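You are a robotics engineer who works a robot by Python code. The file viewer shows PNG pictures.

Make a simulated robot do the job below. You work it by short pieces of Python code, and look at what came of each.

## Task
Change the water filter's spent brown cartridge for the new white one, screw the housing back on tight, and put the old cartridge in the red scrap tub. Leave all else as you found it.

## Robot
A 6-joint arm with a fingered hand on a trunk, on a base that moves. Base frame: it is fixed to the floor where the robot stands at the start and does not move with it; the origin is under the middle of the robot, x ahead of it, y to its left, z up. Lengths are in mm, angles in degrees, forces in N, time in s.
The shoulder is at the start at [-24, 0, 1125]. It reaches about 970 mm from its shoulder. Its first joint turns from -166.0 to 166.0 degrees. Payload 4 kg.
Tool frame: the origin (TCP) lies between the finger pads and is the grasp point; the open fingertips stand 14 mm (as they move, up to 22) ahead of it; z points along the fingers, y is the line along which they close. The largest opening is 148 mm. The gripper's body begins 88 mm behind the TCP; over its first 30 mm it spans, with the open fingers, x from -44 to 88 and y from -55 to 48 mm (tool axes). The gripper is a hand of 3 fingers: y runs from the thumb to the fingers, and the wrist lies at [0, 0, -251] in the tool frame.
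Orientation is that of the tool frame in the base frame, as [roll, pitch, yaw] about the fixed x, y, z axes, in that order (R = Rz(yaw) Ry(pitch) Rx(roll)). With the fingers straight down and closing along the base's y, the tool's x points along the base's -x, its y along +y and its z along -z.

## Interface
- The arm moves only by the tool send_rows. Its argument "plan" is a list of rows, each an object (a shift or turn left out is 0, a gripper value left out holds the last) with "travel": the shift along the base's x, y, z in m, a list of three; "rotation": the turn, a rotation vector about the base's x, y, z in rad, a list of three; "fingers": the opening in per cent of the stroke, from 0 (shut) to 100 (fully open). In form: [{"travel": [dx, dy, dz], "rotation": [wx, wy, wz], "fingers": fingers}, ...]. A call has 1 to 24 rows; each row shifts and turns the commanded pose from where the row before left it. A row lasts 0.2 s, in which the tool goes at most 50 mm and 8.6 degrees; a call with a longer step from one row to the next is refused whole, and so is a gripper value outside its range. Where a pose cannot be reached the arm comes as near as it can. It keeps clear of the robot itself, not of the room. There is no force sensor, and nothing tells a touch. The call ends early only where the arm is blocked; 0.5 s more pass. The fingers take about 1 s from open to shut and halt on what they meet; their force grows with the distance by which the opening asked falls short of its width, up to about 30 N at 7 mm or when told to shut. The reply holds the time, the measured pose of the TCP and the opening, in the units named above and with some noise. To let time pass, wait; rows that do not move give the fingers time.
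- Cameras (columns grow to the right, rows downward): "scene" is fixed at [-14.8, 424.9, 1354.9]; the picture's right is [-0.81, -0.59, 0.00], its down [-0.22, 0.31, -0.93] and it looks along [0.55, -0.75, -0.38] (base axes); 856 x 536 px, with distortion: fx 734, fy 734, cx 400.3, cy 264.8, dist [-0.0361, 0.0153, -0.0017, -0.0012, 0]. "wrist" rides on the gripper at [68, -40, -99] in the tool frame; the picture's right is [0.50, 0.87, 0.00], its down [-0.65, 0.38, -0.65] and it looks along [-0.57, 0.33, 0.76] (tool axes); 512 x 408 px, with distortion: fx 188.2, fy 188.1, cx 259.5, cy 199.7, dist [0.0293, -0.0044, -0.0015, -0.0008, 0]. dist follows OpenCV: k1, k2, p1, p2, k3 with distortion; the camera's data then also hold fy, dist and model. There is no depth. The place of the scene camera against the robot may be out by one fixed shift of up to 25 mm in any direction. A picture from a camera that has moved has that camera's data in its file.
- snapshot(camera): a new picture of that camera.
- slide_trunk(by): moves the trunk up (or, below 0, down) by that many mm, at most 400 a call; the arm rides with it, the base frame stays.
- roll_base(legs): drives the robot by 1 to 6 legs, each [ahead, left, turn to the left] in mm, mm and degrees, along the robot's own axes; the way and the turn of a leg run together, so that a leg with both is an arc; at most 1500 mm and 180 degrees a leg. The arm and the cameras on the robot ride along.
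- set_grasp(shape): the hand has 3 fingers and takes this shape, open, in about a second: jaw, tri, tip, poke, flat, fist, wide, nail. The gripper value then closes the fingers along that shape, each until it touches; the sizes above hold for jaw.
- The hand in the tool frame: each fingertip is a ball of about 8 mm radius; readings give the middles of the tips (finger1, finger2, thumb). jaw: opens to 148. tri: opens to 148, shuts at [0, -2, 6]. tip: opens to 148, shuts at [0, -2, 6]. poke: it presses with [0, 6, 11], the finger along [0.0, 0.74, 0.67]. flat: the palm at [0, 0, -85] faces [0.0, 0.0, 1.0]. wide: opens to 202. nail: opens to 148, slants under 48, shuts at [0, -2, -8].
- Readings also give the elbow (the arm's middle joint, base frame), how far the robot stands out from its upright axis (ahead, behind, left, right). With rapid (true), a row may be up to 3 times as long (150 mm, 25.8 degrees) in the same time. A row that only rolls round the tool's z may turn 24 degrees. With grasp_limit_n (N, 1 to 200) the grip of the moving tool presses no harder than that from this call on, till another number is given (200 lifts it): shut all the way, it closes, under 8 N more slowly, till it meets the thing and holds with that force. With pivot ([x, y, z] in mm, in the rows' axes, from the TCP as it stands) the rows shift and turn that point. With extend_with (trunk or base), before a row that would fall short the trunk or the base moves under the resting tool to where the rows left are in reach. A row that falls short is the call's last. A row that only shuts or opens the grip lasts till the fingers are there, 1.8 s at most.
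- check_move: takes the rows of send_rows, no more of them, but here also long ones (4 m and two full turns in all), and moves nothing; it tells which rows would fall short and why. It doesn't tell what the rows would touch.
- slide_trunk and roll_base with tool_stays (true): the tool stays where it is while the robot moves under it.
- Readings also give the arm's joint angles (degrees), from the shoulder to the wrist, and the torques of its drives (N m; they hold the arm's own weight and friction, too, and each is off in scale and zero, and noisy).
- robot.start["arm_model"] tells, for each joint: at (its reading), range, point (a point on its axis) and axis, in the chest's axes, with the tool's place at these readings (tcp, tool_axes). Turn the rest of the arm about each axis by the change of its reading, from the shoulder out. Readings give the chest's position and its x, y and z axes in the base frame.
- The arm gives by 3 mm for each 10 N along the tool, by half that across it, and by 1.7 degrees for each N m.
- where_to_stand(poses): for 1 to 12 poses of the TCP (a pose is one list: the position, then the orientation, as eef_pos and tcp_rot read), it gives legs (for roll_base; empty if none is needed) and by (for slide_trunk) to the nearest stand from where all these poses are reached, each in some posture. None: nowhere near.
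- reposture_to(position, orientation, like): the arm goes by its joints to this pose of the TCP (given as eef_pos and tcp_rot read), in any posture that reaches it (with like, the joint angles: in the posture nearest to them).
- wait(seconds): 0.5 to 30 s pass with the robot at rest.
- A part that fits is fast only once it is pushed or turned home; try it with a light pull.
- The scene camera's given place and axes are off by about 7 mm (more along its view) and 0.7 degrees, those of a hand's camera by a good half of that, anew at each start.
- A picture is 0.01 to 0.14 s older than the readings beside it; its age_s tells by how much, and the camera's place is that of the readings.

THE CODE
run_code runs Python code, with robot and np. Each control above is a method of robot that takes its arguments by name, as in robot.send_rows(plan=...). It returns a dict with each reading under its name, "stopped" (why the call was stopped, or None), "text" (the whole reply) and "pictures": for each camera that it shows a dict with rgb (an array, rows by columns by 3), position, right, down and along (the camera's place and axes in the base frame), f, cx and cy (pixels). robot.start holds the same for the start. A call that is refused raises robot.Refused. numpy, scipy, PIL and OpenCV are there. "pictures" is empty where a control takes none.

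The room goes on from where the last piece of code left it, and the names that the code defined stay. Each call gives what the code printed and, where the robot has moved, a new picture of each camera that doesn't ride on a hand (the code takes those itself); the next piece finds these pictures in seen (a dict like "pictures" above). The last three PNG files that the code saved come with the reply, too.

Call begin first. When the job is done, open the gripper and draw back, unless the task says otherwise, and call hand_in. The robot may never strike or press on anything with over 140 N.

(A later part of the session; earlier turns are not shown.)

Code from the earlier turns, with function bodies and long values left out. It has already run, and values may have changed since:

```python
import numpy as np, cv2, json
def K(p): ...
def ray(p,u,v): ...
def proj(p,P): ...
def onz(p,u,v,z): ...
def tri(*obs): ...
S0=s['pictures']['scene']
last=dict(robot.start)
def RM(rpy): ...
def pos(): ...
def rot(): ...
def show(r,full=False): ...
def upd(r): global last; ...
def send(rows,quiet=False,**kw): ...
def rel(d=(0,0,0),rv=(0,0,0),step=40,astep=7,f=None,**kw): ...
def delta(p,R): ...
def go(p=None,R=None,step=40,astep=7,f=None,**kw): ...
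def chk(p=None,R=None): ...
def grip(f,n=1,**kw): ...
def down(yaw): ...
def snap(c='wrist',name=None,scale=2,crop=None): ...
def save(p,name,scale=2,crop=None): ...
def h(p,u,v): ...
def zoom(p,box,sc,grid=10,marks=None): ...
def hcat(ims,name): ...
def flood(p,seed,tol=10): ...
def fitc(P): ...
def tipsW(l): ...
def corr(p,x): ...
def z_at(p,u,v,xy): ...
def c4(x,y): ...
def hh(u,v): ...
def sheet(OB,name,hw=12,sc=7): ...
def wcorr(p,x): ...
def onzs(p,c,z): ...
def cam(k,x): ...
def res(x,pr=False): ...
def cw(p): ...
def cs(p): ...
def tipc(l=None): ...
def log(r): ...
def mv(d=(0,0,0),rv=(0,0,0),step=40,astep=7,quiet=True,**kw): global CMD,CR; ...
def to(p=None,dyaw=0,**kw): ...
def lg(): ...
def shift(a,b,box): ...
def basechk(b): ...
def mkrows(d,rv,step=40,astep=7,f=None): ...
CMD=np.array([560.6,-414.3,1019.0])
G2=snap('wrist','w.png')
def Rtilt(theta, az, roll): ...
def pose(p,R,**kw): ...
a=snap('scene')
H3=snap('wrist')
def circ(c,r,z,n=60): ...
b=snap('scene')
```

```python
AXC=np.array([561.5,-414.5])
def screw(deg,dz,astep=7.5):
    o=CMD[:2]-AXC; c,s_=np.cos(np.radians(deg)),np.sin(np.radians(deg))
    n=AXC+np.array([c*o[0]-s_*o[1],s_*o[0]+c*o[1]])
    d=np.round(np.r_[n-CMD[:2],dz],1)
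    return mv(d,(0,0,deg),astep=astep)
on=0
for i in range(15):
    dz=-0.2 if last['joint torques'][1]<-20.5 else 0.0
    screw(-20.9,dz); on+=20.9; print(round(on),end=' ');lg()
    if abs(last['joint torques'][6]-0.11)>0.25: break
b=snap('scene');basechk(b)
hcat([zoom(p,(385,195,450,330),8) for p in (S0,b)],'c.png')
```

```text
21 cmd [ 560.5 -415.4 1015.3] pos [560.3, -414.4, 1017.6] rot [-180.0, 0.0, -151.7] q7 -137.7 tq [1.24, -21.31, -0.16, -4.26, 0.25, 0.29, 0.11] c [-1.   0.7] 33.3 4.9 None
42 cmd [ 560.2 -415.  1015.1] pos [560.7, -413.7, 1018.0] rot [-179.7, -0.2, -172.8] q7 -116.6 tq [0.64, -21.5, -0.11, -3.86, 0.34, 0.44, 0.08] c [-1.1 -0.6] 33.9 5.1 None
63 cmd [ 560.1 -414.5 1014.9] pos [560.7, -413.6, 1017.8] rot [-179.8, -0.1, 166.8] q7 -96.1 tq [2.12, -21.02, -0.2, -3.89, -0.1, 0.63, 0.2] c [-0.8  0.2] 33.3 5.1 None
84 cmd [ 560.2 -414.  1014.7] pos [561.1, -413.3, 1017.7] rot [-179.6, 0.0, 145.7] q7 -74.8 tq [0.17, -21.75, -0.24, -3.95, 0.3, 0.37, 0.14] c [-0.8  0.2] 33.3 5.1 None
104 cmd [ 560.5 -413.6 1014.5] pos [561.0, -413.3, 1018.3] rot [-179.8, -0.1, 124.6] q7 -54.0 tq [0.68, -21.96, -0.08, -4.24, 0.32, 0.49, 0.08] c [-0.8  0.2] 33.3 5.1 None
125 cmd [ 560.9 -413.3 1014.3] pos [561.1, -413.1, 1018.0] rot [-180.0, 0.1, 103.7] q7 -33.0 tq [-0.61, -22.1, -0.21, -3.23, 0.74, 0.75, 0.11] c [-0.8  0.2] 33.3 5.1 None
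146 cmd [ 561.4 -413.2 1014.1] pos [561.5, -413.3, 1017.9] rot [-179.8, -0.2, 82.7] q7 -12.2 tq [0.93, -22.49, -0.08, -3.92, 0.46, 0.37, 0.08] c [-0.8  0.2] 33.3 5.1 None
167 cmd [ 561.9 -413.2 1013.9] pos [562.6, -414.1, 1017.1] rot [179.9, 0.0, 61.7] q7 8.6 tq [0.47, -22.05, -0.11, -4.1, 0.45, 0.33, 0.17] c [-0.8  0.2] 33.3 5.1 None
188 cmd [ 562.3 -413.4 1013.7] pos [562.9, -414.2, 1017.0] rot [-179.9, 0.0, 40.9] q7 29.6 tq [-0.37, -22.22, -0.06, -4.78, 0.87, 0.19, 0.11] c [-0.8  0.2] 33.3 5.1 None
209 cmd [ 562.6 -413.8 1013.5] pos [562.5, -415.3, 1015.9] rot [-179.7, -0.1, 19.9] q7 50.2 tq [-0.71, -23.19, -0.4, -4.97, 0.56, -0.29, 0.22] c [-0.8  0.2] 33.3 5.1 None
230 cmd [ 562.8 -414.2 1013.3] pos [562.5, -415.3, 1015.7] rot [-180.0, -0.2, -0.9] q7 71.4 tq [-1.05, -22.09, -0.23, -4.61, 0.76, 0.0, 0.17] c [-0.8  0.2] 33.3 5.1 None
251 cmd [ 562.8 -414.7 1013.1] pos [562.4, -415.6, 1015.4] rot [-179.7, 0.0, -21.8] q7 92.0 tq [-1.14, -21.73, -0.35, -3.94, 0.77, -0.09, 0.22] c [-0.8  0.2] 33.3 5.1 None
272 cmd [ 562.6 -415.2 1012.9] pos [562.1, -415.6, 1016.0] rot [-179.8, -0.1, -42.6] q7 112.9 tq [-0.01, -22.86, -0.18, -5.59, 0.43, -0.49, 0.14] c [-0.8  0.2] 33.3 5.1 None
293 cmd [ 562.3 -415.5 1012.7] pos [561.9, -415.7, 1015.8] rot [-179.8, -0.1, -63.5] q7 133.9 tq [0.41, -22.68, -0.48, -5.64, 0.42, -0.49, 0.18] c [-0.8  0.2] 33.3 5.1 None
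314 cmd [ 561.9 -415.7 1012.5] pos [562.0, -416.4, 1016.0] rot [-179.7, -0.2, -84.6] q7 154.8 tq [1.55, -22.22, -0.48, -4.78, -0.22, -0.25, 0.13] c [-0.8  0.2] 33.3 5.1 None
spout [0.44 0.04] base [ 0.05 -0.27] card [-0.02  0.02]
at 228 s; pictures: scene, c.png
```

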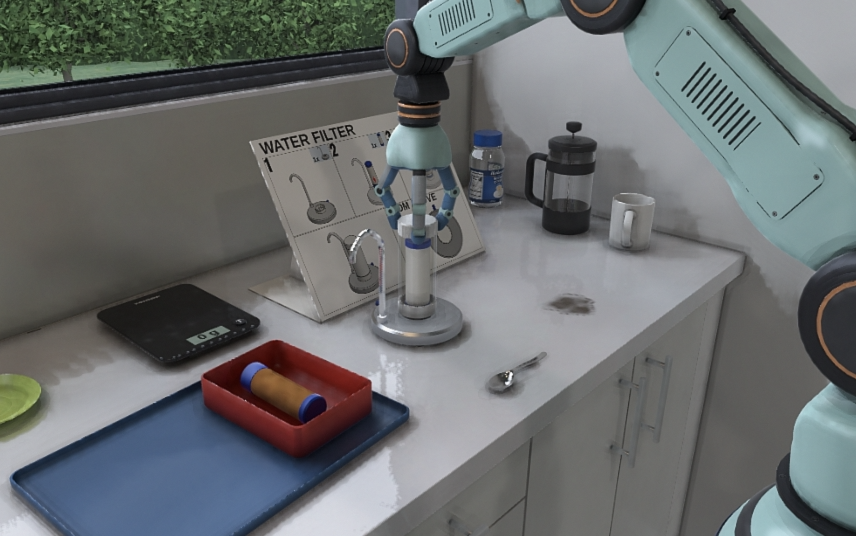

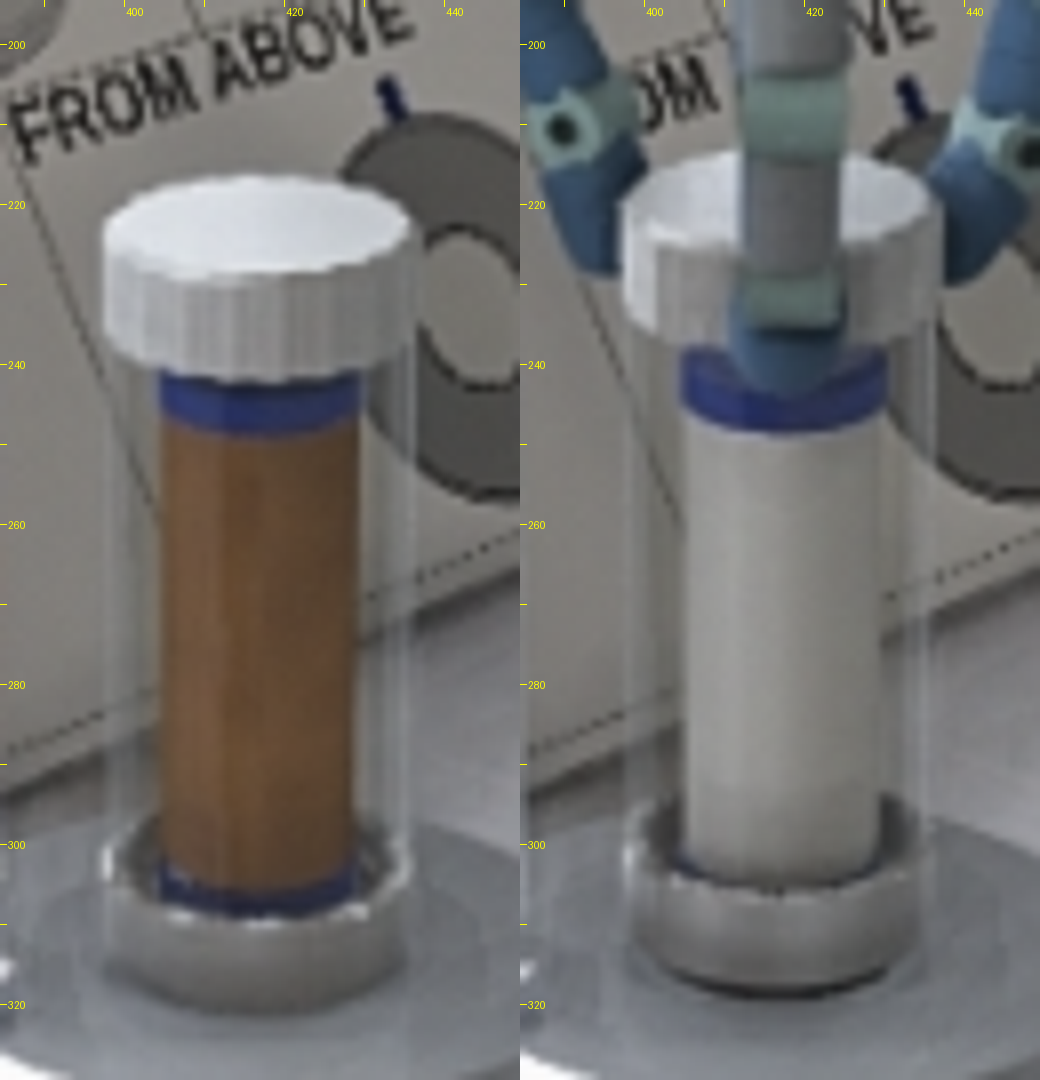

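```python
AXC=np.array([561.4,-414.8])
def regrip(z,back):
    grip(48,quiet=True)
    to([*AXC,z+26],step=15)
    mv(rv=(0,0,back),astep=20)
    to([*AXC,z],step=12)
    grip(0,quiet=True,grasp_limit_n=6);lg()
    grip(0,2,quiet=True,grasp_limit_n=200);lg()
mv((0,0,2));lg()
regrip(1015,313.5)
mv((0,0,-1.5))
for i in range(15):
    dz=-0.2 if last['joint torques'][1]<-20.5 else 0.0
    screw(-20.9,dz); on+=20.9; print(round(on),end=' ');lg()
    if abs(last['joint torques'][6]-0.11)>0.25: break
b=snap('scene');basechk(b)
hcat([zoom(p,(385,195,450,330),8) for p in (S0,b)],'c.png')
```

```text
cmd [ 561.9 -415.7 1014.5] pos [562.0, -416.4, 1016.2] rot [-179.8, 0.0, -84.6] q7 154.9 tq [1.98, -24.84, -0.16, -5.77, -0.12, -0.02, 0.16] c [-0.8  0.2] 33.3 5.1 None
cmd [ 561.4 -414.8 1015. ] pos [561.6, -415.1, 1015.4] rot [179.9, -0.1, -131.0] q7 -158.3 tq [1.82, -24.74, -0.08, -5.96, -0.1, -0.18, 0.15] c [ 0.3 -0.1] 34.9 5.6 None
cmd [ 561.4 -414.8 1015. ] pos [561.0, -414.4, 1015.7] rot [179.9, -0.1, -131.0] q7 -158.3 tq [1.7, -25.51, -0.35, -6.33, -0.05, 0.04, 0.09] c [0.2 0.3] 33.2 5.3 None
334 cmd [ 561.4 -414.8 1013.3] pos [560.8, -414.4, 1015.2] rot [-179.8, 0.1, -152.1] q7 -137.5 tq [0.85, -22.81, -0.33, -4.1, 0.0, 0.6, 0.11] c [-0.1  0. ] 33.0 5.3 None
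355 cmd [ 561.4 -414.8 1013.1] pos [561.0, -414.7, 1015.3] rot [-179.9, 0.2, -172.8] q7 -116.7 tq [0.48, -22.13, -0.34, -4.16, 0.19, 0.64, 0.17] c [-0.2  0.1] 33.0 5.0 None
376 cmd [ 561.4 -414.8 1012.9] pos [561.1, -415.0, 1015.1] rot [-180.0, 0.3, 166.0] q7 -95.6 tq [0.23, -23.11, -0.21, -3.99, 0.25, 0.64, 0.14] c [0.2 0.4] 33.3 4.9 None
397 cmd [ 561.4 -414.8 1012.7] pos [561.0, -415.2, 1015.0] rot [180.0, 0.3, 145.6] q7 -75.0 tq [0.74, -23.99, -0.31, -4.73, 0.34, 0.56, 0.12] c [0.2 0.4] 33.3 4.9 None
418 cmd [ 561.4 -414.8 1012.5] pos [560.6, -415.2, 1014.8] rot [179.9, 0.1, 124.4] q7 -54.1 tq [0.29, -24.12, -0.12, -4.41, 0.25, 0.52, 0.12] c [0.2 0.4] 33.3 5.0 None
439 cmd [ 561.4 -414.8 1012.3] pos [561.0, -415.0, 1013.3] rot [179.8, 0.3, 103.5] q7 -33.0 tq [0.53, -22.71, -0.14, -3.96, 0.49, 0.47, 0.13] c [-0.2  0.6] 33.5 5.2 None
460 cmd [ 561.4 -414.8 1012.1] pos [560.8, -414.9, 1013.1] rot [179.8, 0.0, 82.6] q7 -12.2 tq [0.19, -22.97, -0.29, -4.1, 0.69, 0.38, 0.16] c [-0.2  0.6] 33.5 5.2 None
481 cmd [ 561.4 -414.8 1011.9] pos [560.8, -414.9, 1013.0] rot [179.9, 0.0, 61.3] q7 9.1 tq [-1.44, -22.04, -0.3, -5.04, 0.9, 0.27, 0.12] c [-0.2  0.6] 33.5 5.2 None
502 cmd [ 561.4 -414.8 1011.7] pos [560.8, -414.6, 1012.8] rot [179.9, 0.1, 40.9] q7 29.8 tq [-0.27, -23.42, -0.04, -4.85, 0.52, -0.24, 0.15] c [-0.2  0.6] 33.5 5.2 None
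522 cmd [ 561.4 -414.8 1011.5] pos [561.7, -413.9, 1013.8] rot [179.9, 0.1, 19.9] q7 50.8 tq [1.23, -22.99, -0.28, -4.56, 0.16, -0.02, 0.13] c [-0.2  0.6] 33.5 5.2 None
543 cmd [ 561.4 -414.8 1011.3] pos [561.8, -413.7, 1013.6] rot [179.9, -0.1, -1.2] q7 71.7 tq [1.14, -22.88, -0.18, -4.7, 0.01, 0.0, 0.17] c [-0.2  0.6] 33.5 5.2 None
564 cmd [ 561.4 -414.8 1011.1] pos [562.1, -413.6, 1013.5] rot [179.9, 0.0, -22.1] q7 92.6 tq [2.1, -22.94, -0.2, -4.75, -0.11, 0.0, 0.17] c [-0.2  0.6] 33.5 5.2 None
585 cmd [ 561.4 -414.8 1010.9] pos [561.8, -415.0, 1012.4] rot [-180.0, 0.0, -43.1] q7 113.5 tq [3.32, -22.87, -0.28, -4.19, -0.4, 0.3, 0.11] c [-0.2  0.6] 33.5 5.2 None
606 cmd [ 561.4 -414.8 1010.7] pos [561.9, -415.2, 1012.2] rot [-179.9, 0.0, -63.8] q7 134.1 tq [3.38, -22.75, -0.25, -4.34, -0.61, 0.38, 0.16] c [-0.2  0.6] 33.5 5.2 None
627 cmd [ 561.4 -414.8 1010.5] pos [562.1, -415.3, 1012.0] rot [-179.8, 0.1, -85.0] q7 155.3 tq [2.93, -22.44, -0.08, -4.6, -0.47, 0.32, 0.17] c [-0.2  0.6] 33.5 5.2 None
spout [0.45 0.03] base [ 0.1  -0.31] card [-0.01  0.03]
at 251 s; pictures: scene, c.png
```

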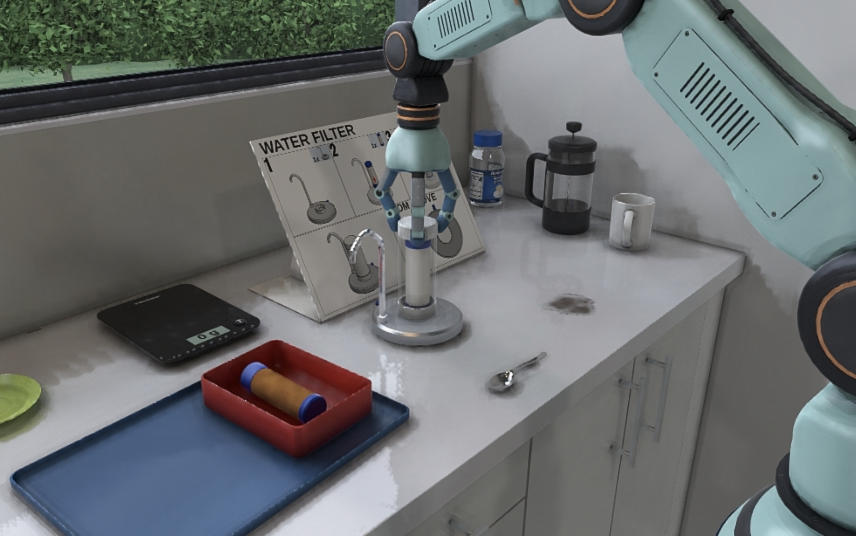

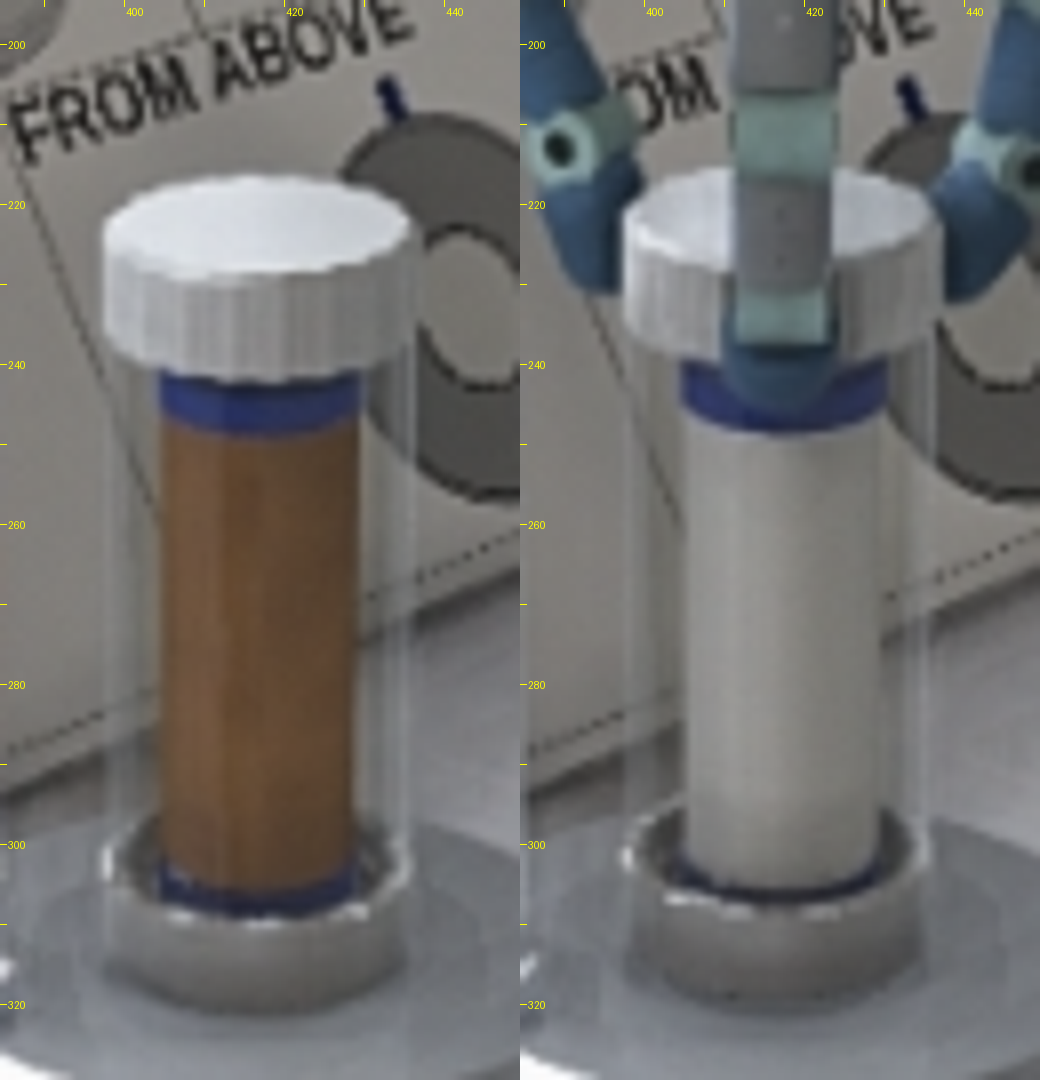

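```python
mv((0,0,1.5))
regrip(1012,313.5)
mv((0,0,-2))
for i in range(40):
    st=20.9 if on<780 else 7
    if last['joint angles'][6]+st>160: break
    dz=-0.01*st if last['joint torques'][1]<-19.5 else 0.0
    screw(-st,round(dz,1)); on+=st; print(round(on),end=' ');lg()
    if abs(last['joint torques'][6]-0.11)>0.17: break
b=snap('scene');basechk(b)
hcat([zoom(p,(340,195,470,350),6) for p in (S0,b)],'c.png')
```

```text
cmd [ 561.4 -414.8 1012. ] pos [561.7, -414.1, 1013.6] rot [-179.8, 0.0, -131.2] q7 -158.4 tq [1.75, -24.98, -0.12, -5.57, -0.2, -0.05, 0.07] c [ 0.5 -0.6] 34.9 5.7 None
cmd [ 561.4 -414.8 1012. ] pos [561.9, -414.3, 1013.0] rot [-179.8, 0.0, -131.2] q7 -158.4 tq [1.81, -24.92, -0.45, -6.02, -0.02, 0.19, 0.14] c [-0.3  0. ] 33.6 5.2 None
648 cmd [ 561.4 -414.8 1009.8] pos [561.4, -414.1, 1010.4] rot [-179.8, 0.1, -152.2] q7 -137.3 tq [1.64, -22.34, -0.12, -4.71, -0.03, 0.29, 0.18] c [-0.2  0.6] 33.5 5.0 None
669 cmd [ 561.4 -414.8 1009.6] pos [561.4, -414.2, 1010.2] rot [-179.6, 0.3, -172.9] q7 -116.6 tq [1.98, -21.95, -0.31, -4.95, -0.18, 0.3, 0.14] c [-0.2  0.6] 33.5 5.0 None
690 cmd [ 561.4 -414.8 1009.4] pos [561.7, -414.6, 1011.7] rot [-179.8, 0.2, 166.0] q7 -95.4 tq [1.8, -22.28, -0.11, -4.75, -0.05, 0.22, 0.08] c [-0.2  0.6] 33.5 5.0 None
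711 cmd [ 561.4 -414.8 1009.2] pos [561.6, -414.5, 1011.5] rot [-179.8, 0.0, 145.3] q7 -74.8 tq [1.0, -21.73, -0.05, -4.19, 0.39, 0.65, 0.18] c [-0.4  0.4] 33.3 5.0 None
731 cmd [ 561.4 -414.8 1009. ] pos [561.5, -414.8, 1011.2] rot [-179.9, 0.0, 124.2] q7 -53.8 tq [0.39, -22.03, -0.1, -4.23, 0.39, 0.58, 0.14] c [-0.4  0.4] 33.3 5.0 None
752 cmd [ 561.4 -414.8 1008.8] pos [560.9, -414.7, 1010.2] rot [180.0, 0.2, 103.5] q7 -32.9 tq [0.56, -22.65, -0.31, -4.18, 0.31, 0.55, 0.11] c [-0.4  0.4] 33.3 5.0 None
773 cmd [ 561.4 -414.8 1008.6] pos [560.7, -414.8, 1010.0] rot [-180.0, -0.1, 82.4] q7 -12.1 tq [1.35, -22.25, -0.16, -4.54, 0.26, 0.44, 0.17] c [-0.4  0.4] 33.3 5.0 None
794 cmd [ 561.4 -414.8 1008.4] pos [560.7, -414.8, 1009.8] rot [179.8, 0.0, 61.7] q7 8.6 tq [1.62, -22.53, -0.4, -4.45, -0.08, 0.11, 0.17] c [-0.4  0.4] 33.3 5.0 None
801 cmd [ 561.4 -414.8 1008.3] pos [560.7, -414.7, 1009.8] rot [-180.0, -0.1, 54.7] q7 15.5 tq [1.45, -22.7, -0.24, -4.39, -0.06, 0.16, 0.15] c [-0.4  0.4] 33.3 5.0 None
808 cmd [ 561.4 -414.8 1008.2] pos [560.7, -414.7, 1009.7] rot [179.9, -0.1, 47.6] q7 22.7 tq [1.7, -23.12, -0.35, -4.26, -0.15, 0.1, 0.2] c [-0.4  0.4] 33.3 5.0 None
815 cmd [ 561.4 -414.8 1008.1] pos [561.5, -414.5, 1009.6] rot [179.9, -0.1, 40.5] q7 29.9 tq [1.79, -23.02, -0.33, -4.56, -0.17, 0.1, 0.15] c [-0.4  0.4] 33.3 5.0 None
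822 cmd [ 561.4 -414.8 1008. ] pos [561.6, -414.4, 1009.6] rot [180.0, -0.1, 33.4] q7 36.9 tq [1.54, -22.57, -0.36, -4.52, -0.08, 0.16, 0.13] c [-0.4  0.4] 33.3 5.0 None
829 cmd [ 561.4 -414.8 1007.9] pos [561.6, -414.4, 1009.5] rot [179.9, -0.1, 26.7] q7 43.8 tq [1.71, -23.02, -0.59, -4.66, -0.15, 0.05, 0.15] c [-0.4  0.4] 33.3 5.0 None
836 cmd [ 561.4 -414.8 1007.8] pos [561.5, -414.1, 1009.3] rot [179.8, -0.1, 19.5] q7 51.0 tq [0.92, -21.6, -0.3, -3.85, 0.06, 0.35, 0.19] c [-0.4  0.4] 33.4 5.2 None
843 cmd [ 561.4 -414.8 1007.7] pos [561.6, -414.1, 1009.3] rot [179.8, -0.1, 12.3] q7 58.1 tq [1.12, -21.6, -0.25, -3.94, -0.07, 0.22, 0.1] c [-0.1  0.2] 33.2 4.9 None
850 cmd [ 561.4 -414.8 1007.6] pos [561.7, -414.2, 1009.3] rot [-179.8, 0.0, 5.6] q7 64.7 tq [1.94, -22.32, -0.39, -4.87, 0.02, 0.11, 0.2] c [-0.1  0.1] 33.3 5.1 None
857 cmd [ 561.4 -414.8 1007.5] pos [561.7, -414.1, 1009.3] rot [179.8, 0.0, -1.7] q7 72.1 tq [1.5, -22.71, -0.18, -4.24, -0.03, 0.23, 0.13] c [-0.1  0.1] 33.3 5.1 None
864 cmd [ 561.4 -414.8 1007.4] pos [561.7, -414.2, 1009.1] rot [179.8, 0.0, -8.4] q7 78.8 tq [2.8, -21.5, -0.1, -3.54, -0.52, 0.29, 0.16] c [-0.1  0.1] 33.3 5.1 None
871 cmd [ 561.4 -414.8 1007.3] pos [561.9, -414.1, 1009.1] rot [180.0, 0.0, -15.3] q7 85.8 tq [1.73, -22.74, -0.51, -4.31, -0.08, 0.19, 0.18] c [-0.1  0.1] 33.3 5.1 None
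878 cmd [ 561.4 -414.8 1007.2] pos [561.7, -414.2, 1009.1] rot [-180.0, -0.1, -22.3] q7 92.8 tq [3.23, -22.95, 0.06, -4.3, -0.57, 0.35, 0.2] c [ 0.4 -0.2] 33.0 5.1 None
885 cmd [ 561.4 -414.8 1007.1] pos [561.6, -414.0, 1008.8] rot [-179.9, 0.2, -29.3] q7 99.6 tq [3.57, -20.59, -0.16, -3.85, -0.39, 0.44, 0.33] c [-0.1  0.4] 33.6 5.4 None
spout [0.33 0.15] base [ 0.12 -0.3 ] card [-0.02  0.02]
at 275 s; pictures: scene, c.png
```

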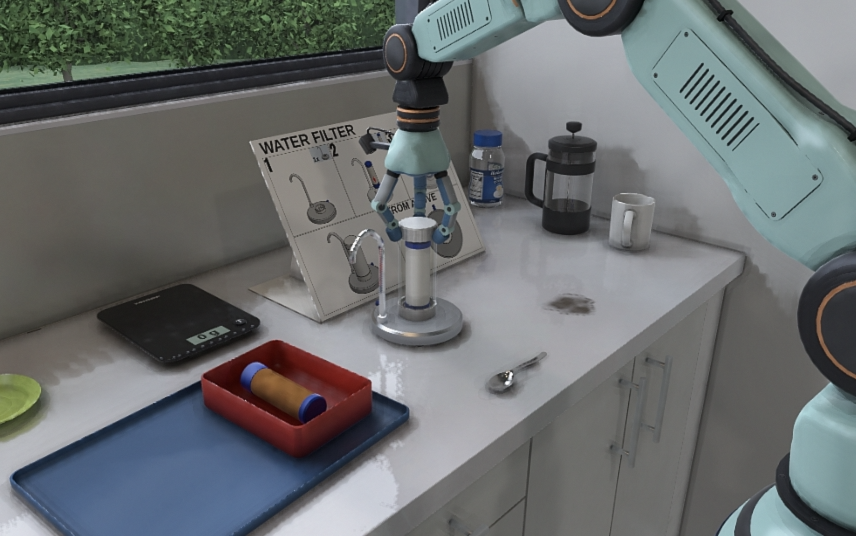

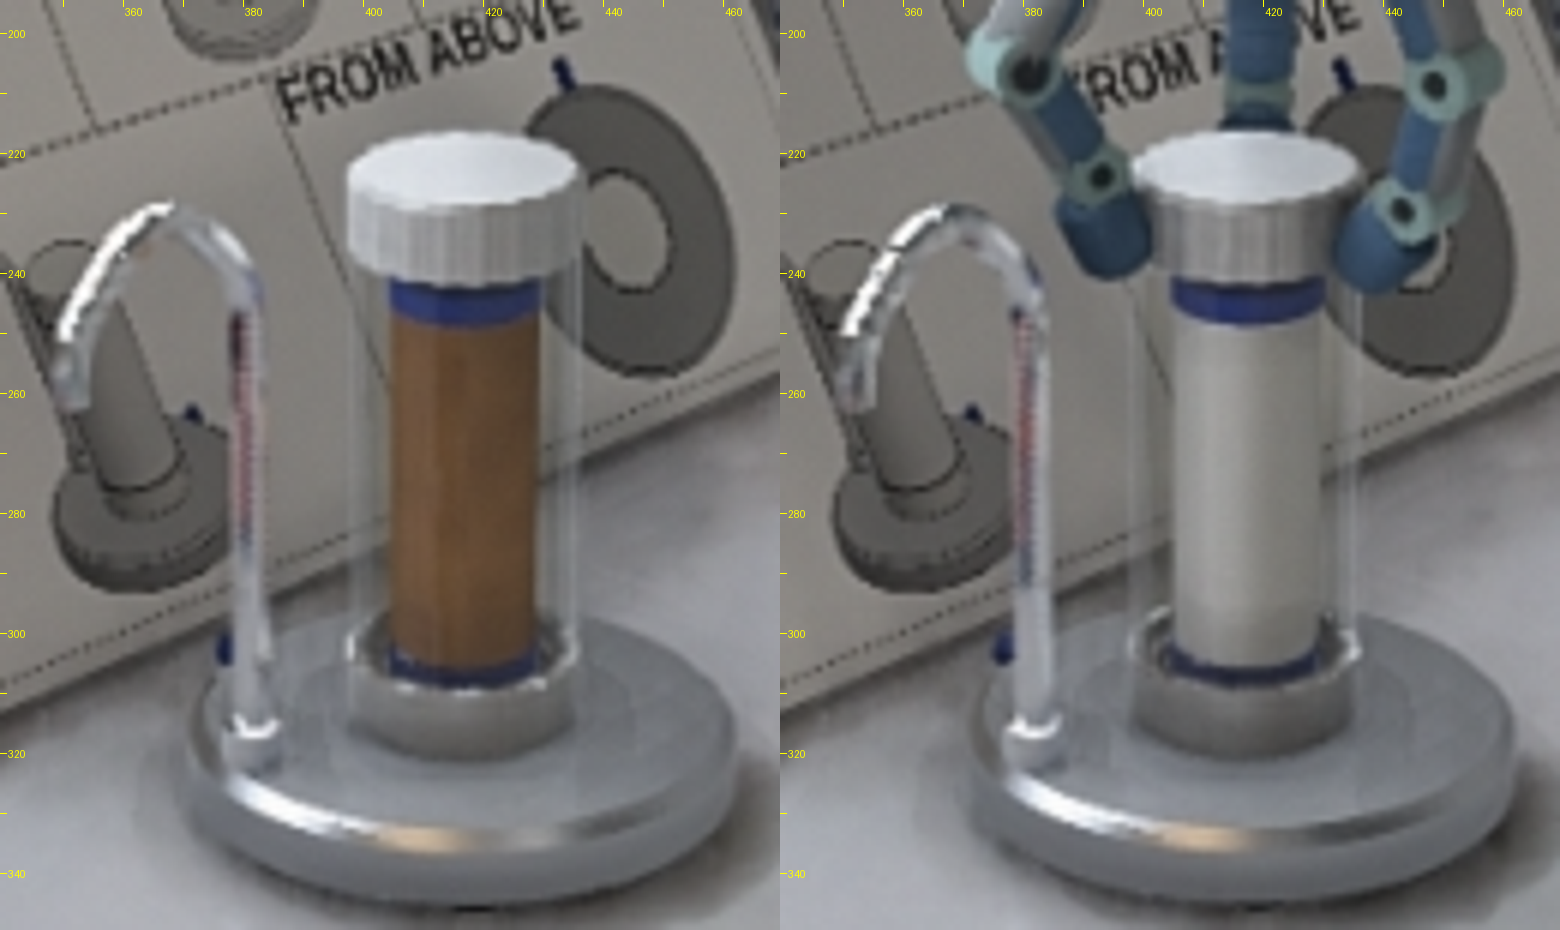

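```python
mv((0,0,-1.5));lg()
T0=snap('wrist');Sb=snap('scene')
for i in range(12):
    screw(-4,0,astep=2); on+=4; print(round(on),end=' ');lg()
    b=snap('scene'); sp=shift(Sb,b,(345,228,380,268)); print('     spout',sp)
    if last['joint torques'][6]-0.11>0.6 or (sp is not None and np.linalg.norm(sp)>0.8): break
T1_=snap('wrist')
hcat([zoom(p,(190,20,330,240),5) for p in (T0,T1_)],'d.png')
hcat([zoom(p,(340,195,470,350),6) for p in (S0,b)],'c.png')
```

```text
cmd [ 561.4 -414.8 1005.6] pos [561.6, -414.0, 1008.7] rot [-179.9, 0.1, -29.3] q7 99.6 tq [3.69, -18.94, -0.42, -2.76, -0.49, 0.37, 0.31] c [0.5 0.8] 34.0 5.2 None
889 cmd [ 561.4 -414.8 1005.6] pos [561.7, -413.8, 1008.6] rot [180.0, -0.3, -32.9] q7 103.5 tq [2.05, -18.57, -0.12, -3.15, -0.01, 0.1, 0.36] c [0.5 1. ] 33.9 4.9 None
     spout [0.01 0.03]
893 cmd [ 561.4 -414.8 1005.6] pos [561.7, -413.8, 1008.6] rot [179.9, -0.1, -36.9] q7 107.4 tq [2.55, -19.49, -0.17, -3.83, 0.1, 0.26, 0.4] c [0.5 1.1] 33.8 5.0 None
     spout [-0.01  0.  ]
897 cmd [ 561.4 -414.8 1005.6] pos [561.8, -413.8, 1008.5] rot [-179.8, -0.2, -40.9] q7 111.4 tq [1.82, -20.06, -0.03, -3.78, 0.0, 0.13, 0.43] c [0.5 1.1] 33.8 5.0 None
     spout [ 0.   -0.01]
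901 cmd [ 561.4 -414.8 1005.6] pos [561.7, -413.8, 1008.4] rot [-179.8, -0.2, -44.6] q7 114.9 tq [3.59, -18.89, -0.14, -2.4, -0.25, 0.4, 0.41] c [0.5 1.1] 33.8 5.0 None
     spout [-0.01 -0.01]
905 cmd [ 561.4 -414.8 1005.6] pos [561.6, -413.6, 1008.5] rot [-179.8, 0.0, -48.5] q7 118.9 tq [4.02, -20.13, -0.2, -3.51, -0.28, 0.22, 0.71] c [0.6 0.5] 33.2 4.9 None
     spout [-0.01 -0.  ]
909 cmd [ 561.4 -414.8 1005.6] pos [561.2, -411.4, 1008.2] rot [-179.8, -0.2, -51.7] q7 122.4 tq [3.48, -20.5, -0.28, -4.06, 0.09, -0.03, 1.01] c [1.7 1. ] 33.5 4.3 None
     spout [-0.01 -0.  ]
at 279 s; pictures: scene, d.png, c.png
```

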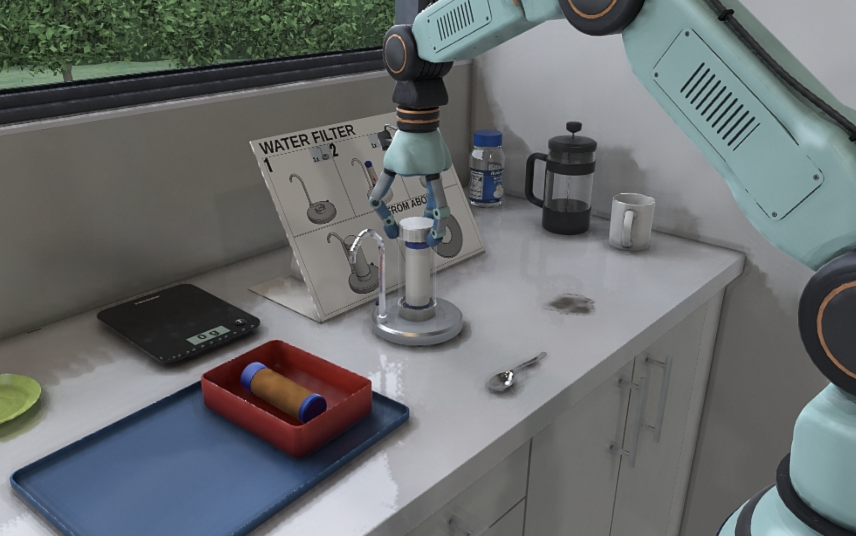

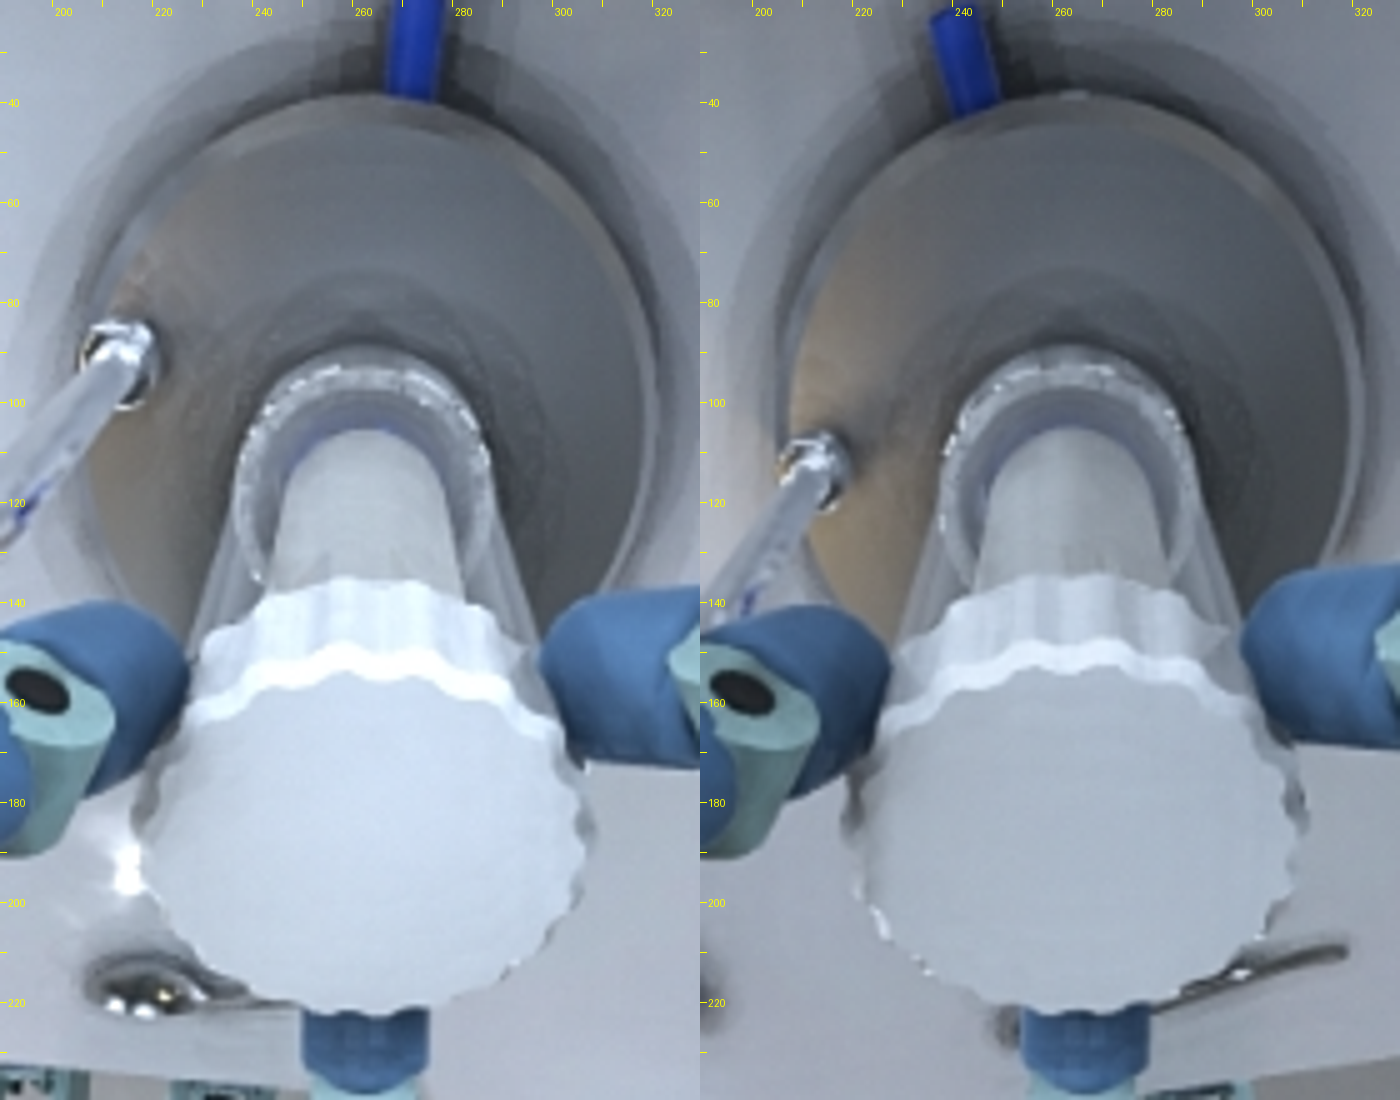

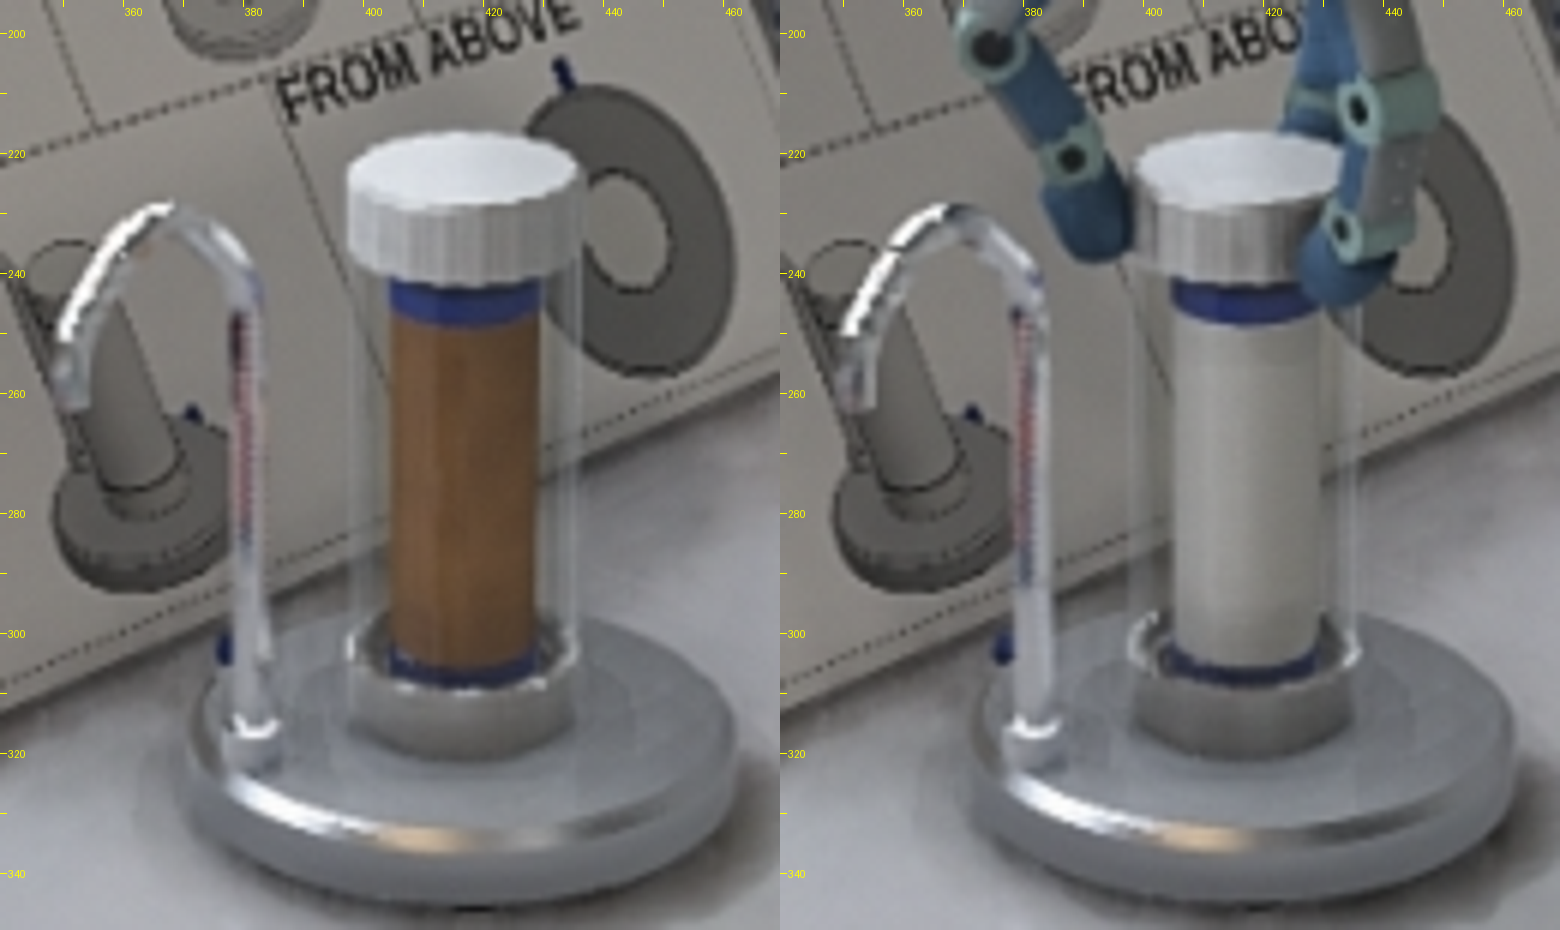

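```python
mv((0,0,2.5));lg()
grip(40,quiet=True);grip(47,quiet=True);lg()
mv((0,0,35),step=10);mv((0,0,90),step=25);lg()
to([430,-330,1160],dyaw=180,step=25,astep=7);lg()
grip(100,quiet=True)
upd(robot.wait(seconds=3))
F=snap('scene');basechk(F);snap('wrist','w.png')
hcat([zoom(p,(340,195,470,350),6) for p in (S0,F)],'c.png')
for n,bx in dict(tub=(285,425,375,460),tray=(8,455,70,520),spoon=(480,345,555,398),scale=(95,280,262,368),mug=(605,188,660,255),press=(522,118,600,238),jar=(465,128,508,210)).items(): print(n,shift(S0,F,bx))
print(last['text'])
```

```text
cmd [ 561.4 -414.8 1008.1] pos [561.6, -413.9, 1009.3] rot [180.0, -0.1, -51.7] q7 122.1 tq [5.06, -24.27, -0.14, -5.55, -0.05, 0.06, 0.91] c [2.1 0.9] 33.4 5.1 None
cmd [ 561.4 -414.8 1008.1] pos [561.2, -414.7, 1009.8] rot [-179.9, -0.1, -53.5] q7 123.9 tq [1.48, -24.66, -0.19, -5.44, -0.07, -0.04, 0.12] c [ 1.1 -0.5] 43.3 6.1 None
cmd [ 561.4 -414.8 1133.1] pos [560.0, -412.5, 1134.1] rot [-179.9, -0.1, -53.5] q7 124.2 tq [2.0, -24.11, -0.24, -5.77, -0.07, -0.1, 0.08] c [ 0.6 -0.8] 43.0 6.3 None
cmd [ 430. -330. 1160.] pos [429.3, -330.3, 1160.5] rot [-179.7, 0.1, 126.8] q7 -51.3 tq [0.9, -15.79, -0.24, -5.79, -0.17, 0.07, 0.1] c [ 0.1 -0.5] 43.3 5.9 None
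spout [-0.18 -0.03] base [ 0.06 -0.34] card [-0.02 -0.01]
tub [-0.41 -0.  ]
tray [ 0.06 -0.01]
spoon [0.02 0.05]
scale [-0.08 -0.07]
mug [-0.02  0.02]
press [ 0.08 -0.01]
jar [ 0.02 -0.01]
time: 294.0
eef_pos: [429.4, -330.5, 1160.5]
tcp_rot: [-179.7, 0.1, 126.6]
width: 147.8
shape: tri
fingertips: [[70.8, 41.7, 6.1], [-70.8, 41.1, 6.4], [0.6, -81.3, 5.6]]
joint angles: [8.2, 8.4, 0.0, 91.0, 0.8, 73.2, -51.2]
joint torques: [1.14, -15.68, -0.13, -5.82, -0.1, 0.06, 0.07]
elbow: [98.9, -241.5, 1475.8]
trunk travel left (down, up): [-275.0, 42.0]
robot x, y, heading: [-11.3, -215.8, -6.3]
stands out: [542.0, 278.0, 361.0, 260.0]
chest position: [-66.7, -210.9, 1130.0]
chest axes: [[0.9853, -0.1085, -0.1322], [0.1095, 0.994, 0.0], [0.1314, -0.0145, 0.9912]]
at 294 s; pictures: scene, w.png, c.png
```

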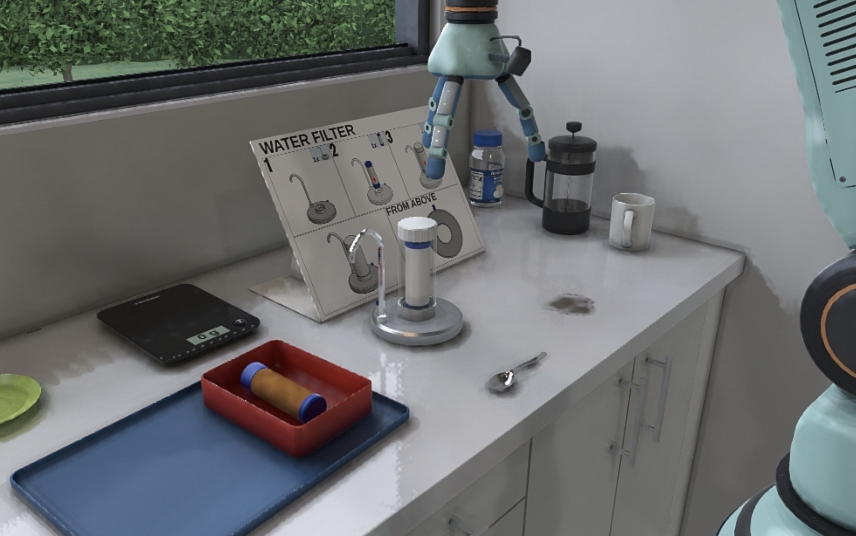

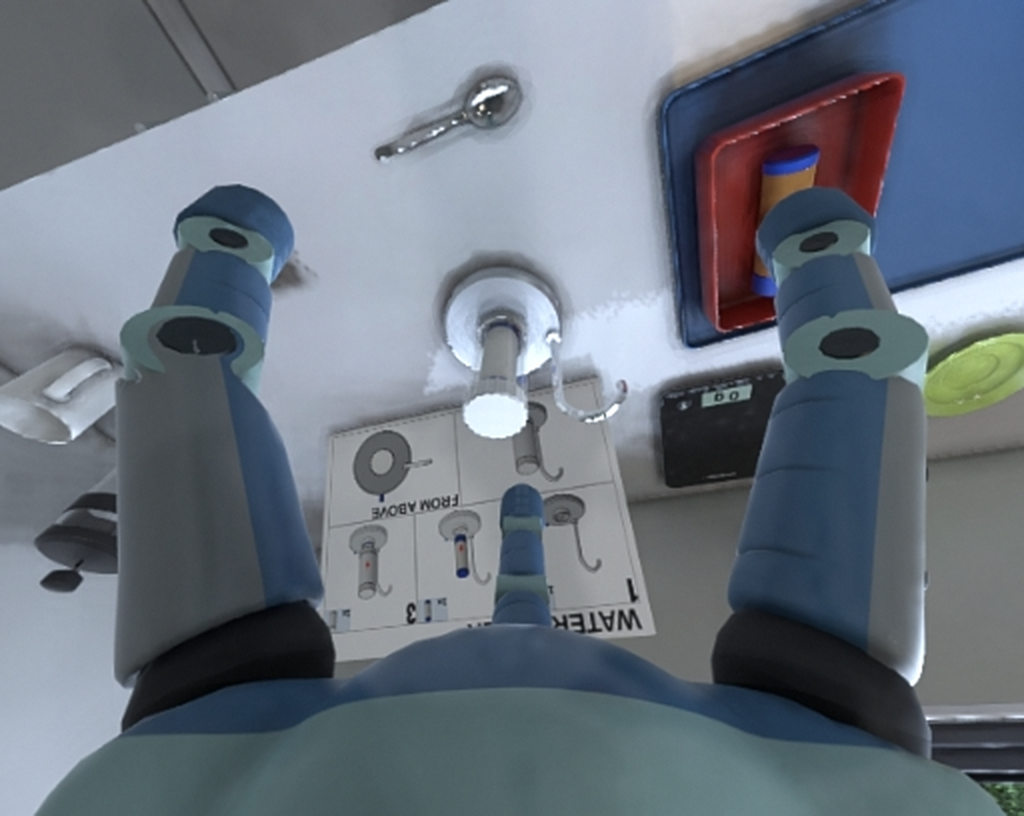

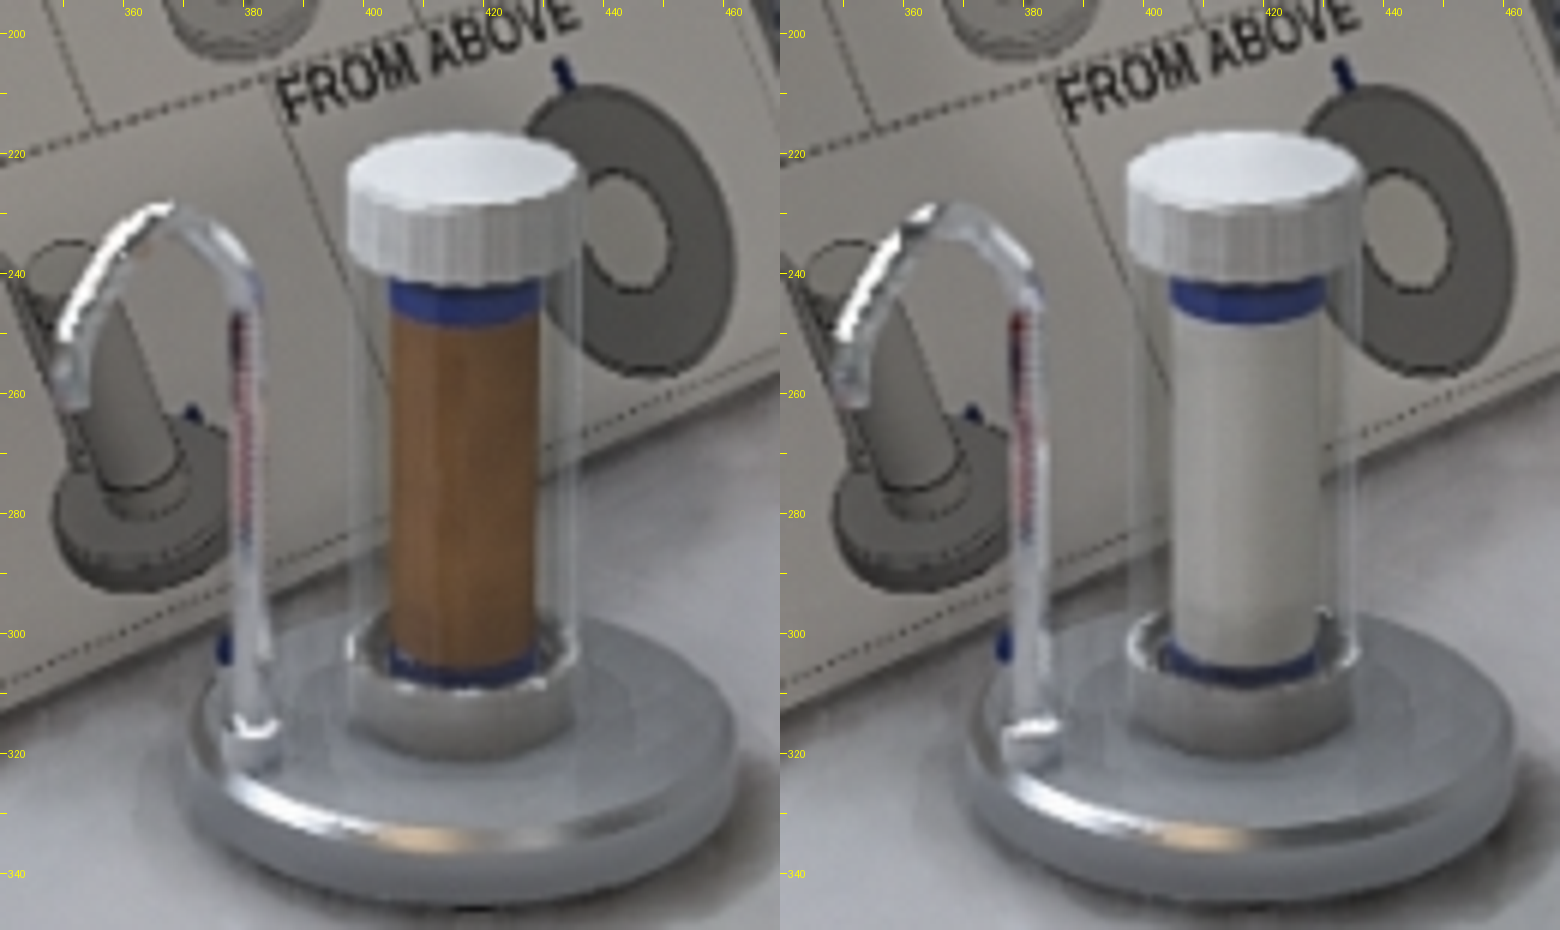

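```python
to([330,-330,1190],step=30);lg()
```

```text
cmd [ 330. -330. 1190.] pos [331.4, -328.6, 1190.0] rot [-179.8, 0.3, 126.5] q7 -55.5 tq [0.35, -10.13, -0.05, -6.05, -0.24, 0.02, 0.14] c [0.2 0.5] 81.8 6.0 None
at 295 s; pictures: scene
```

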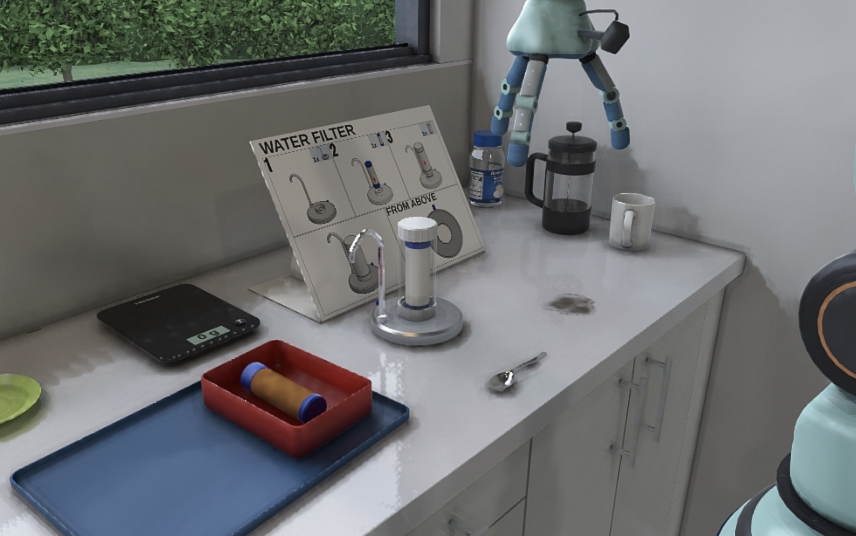

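Request:
hand_in()

```text
Handed in.
```

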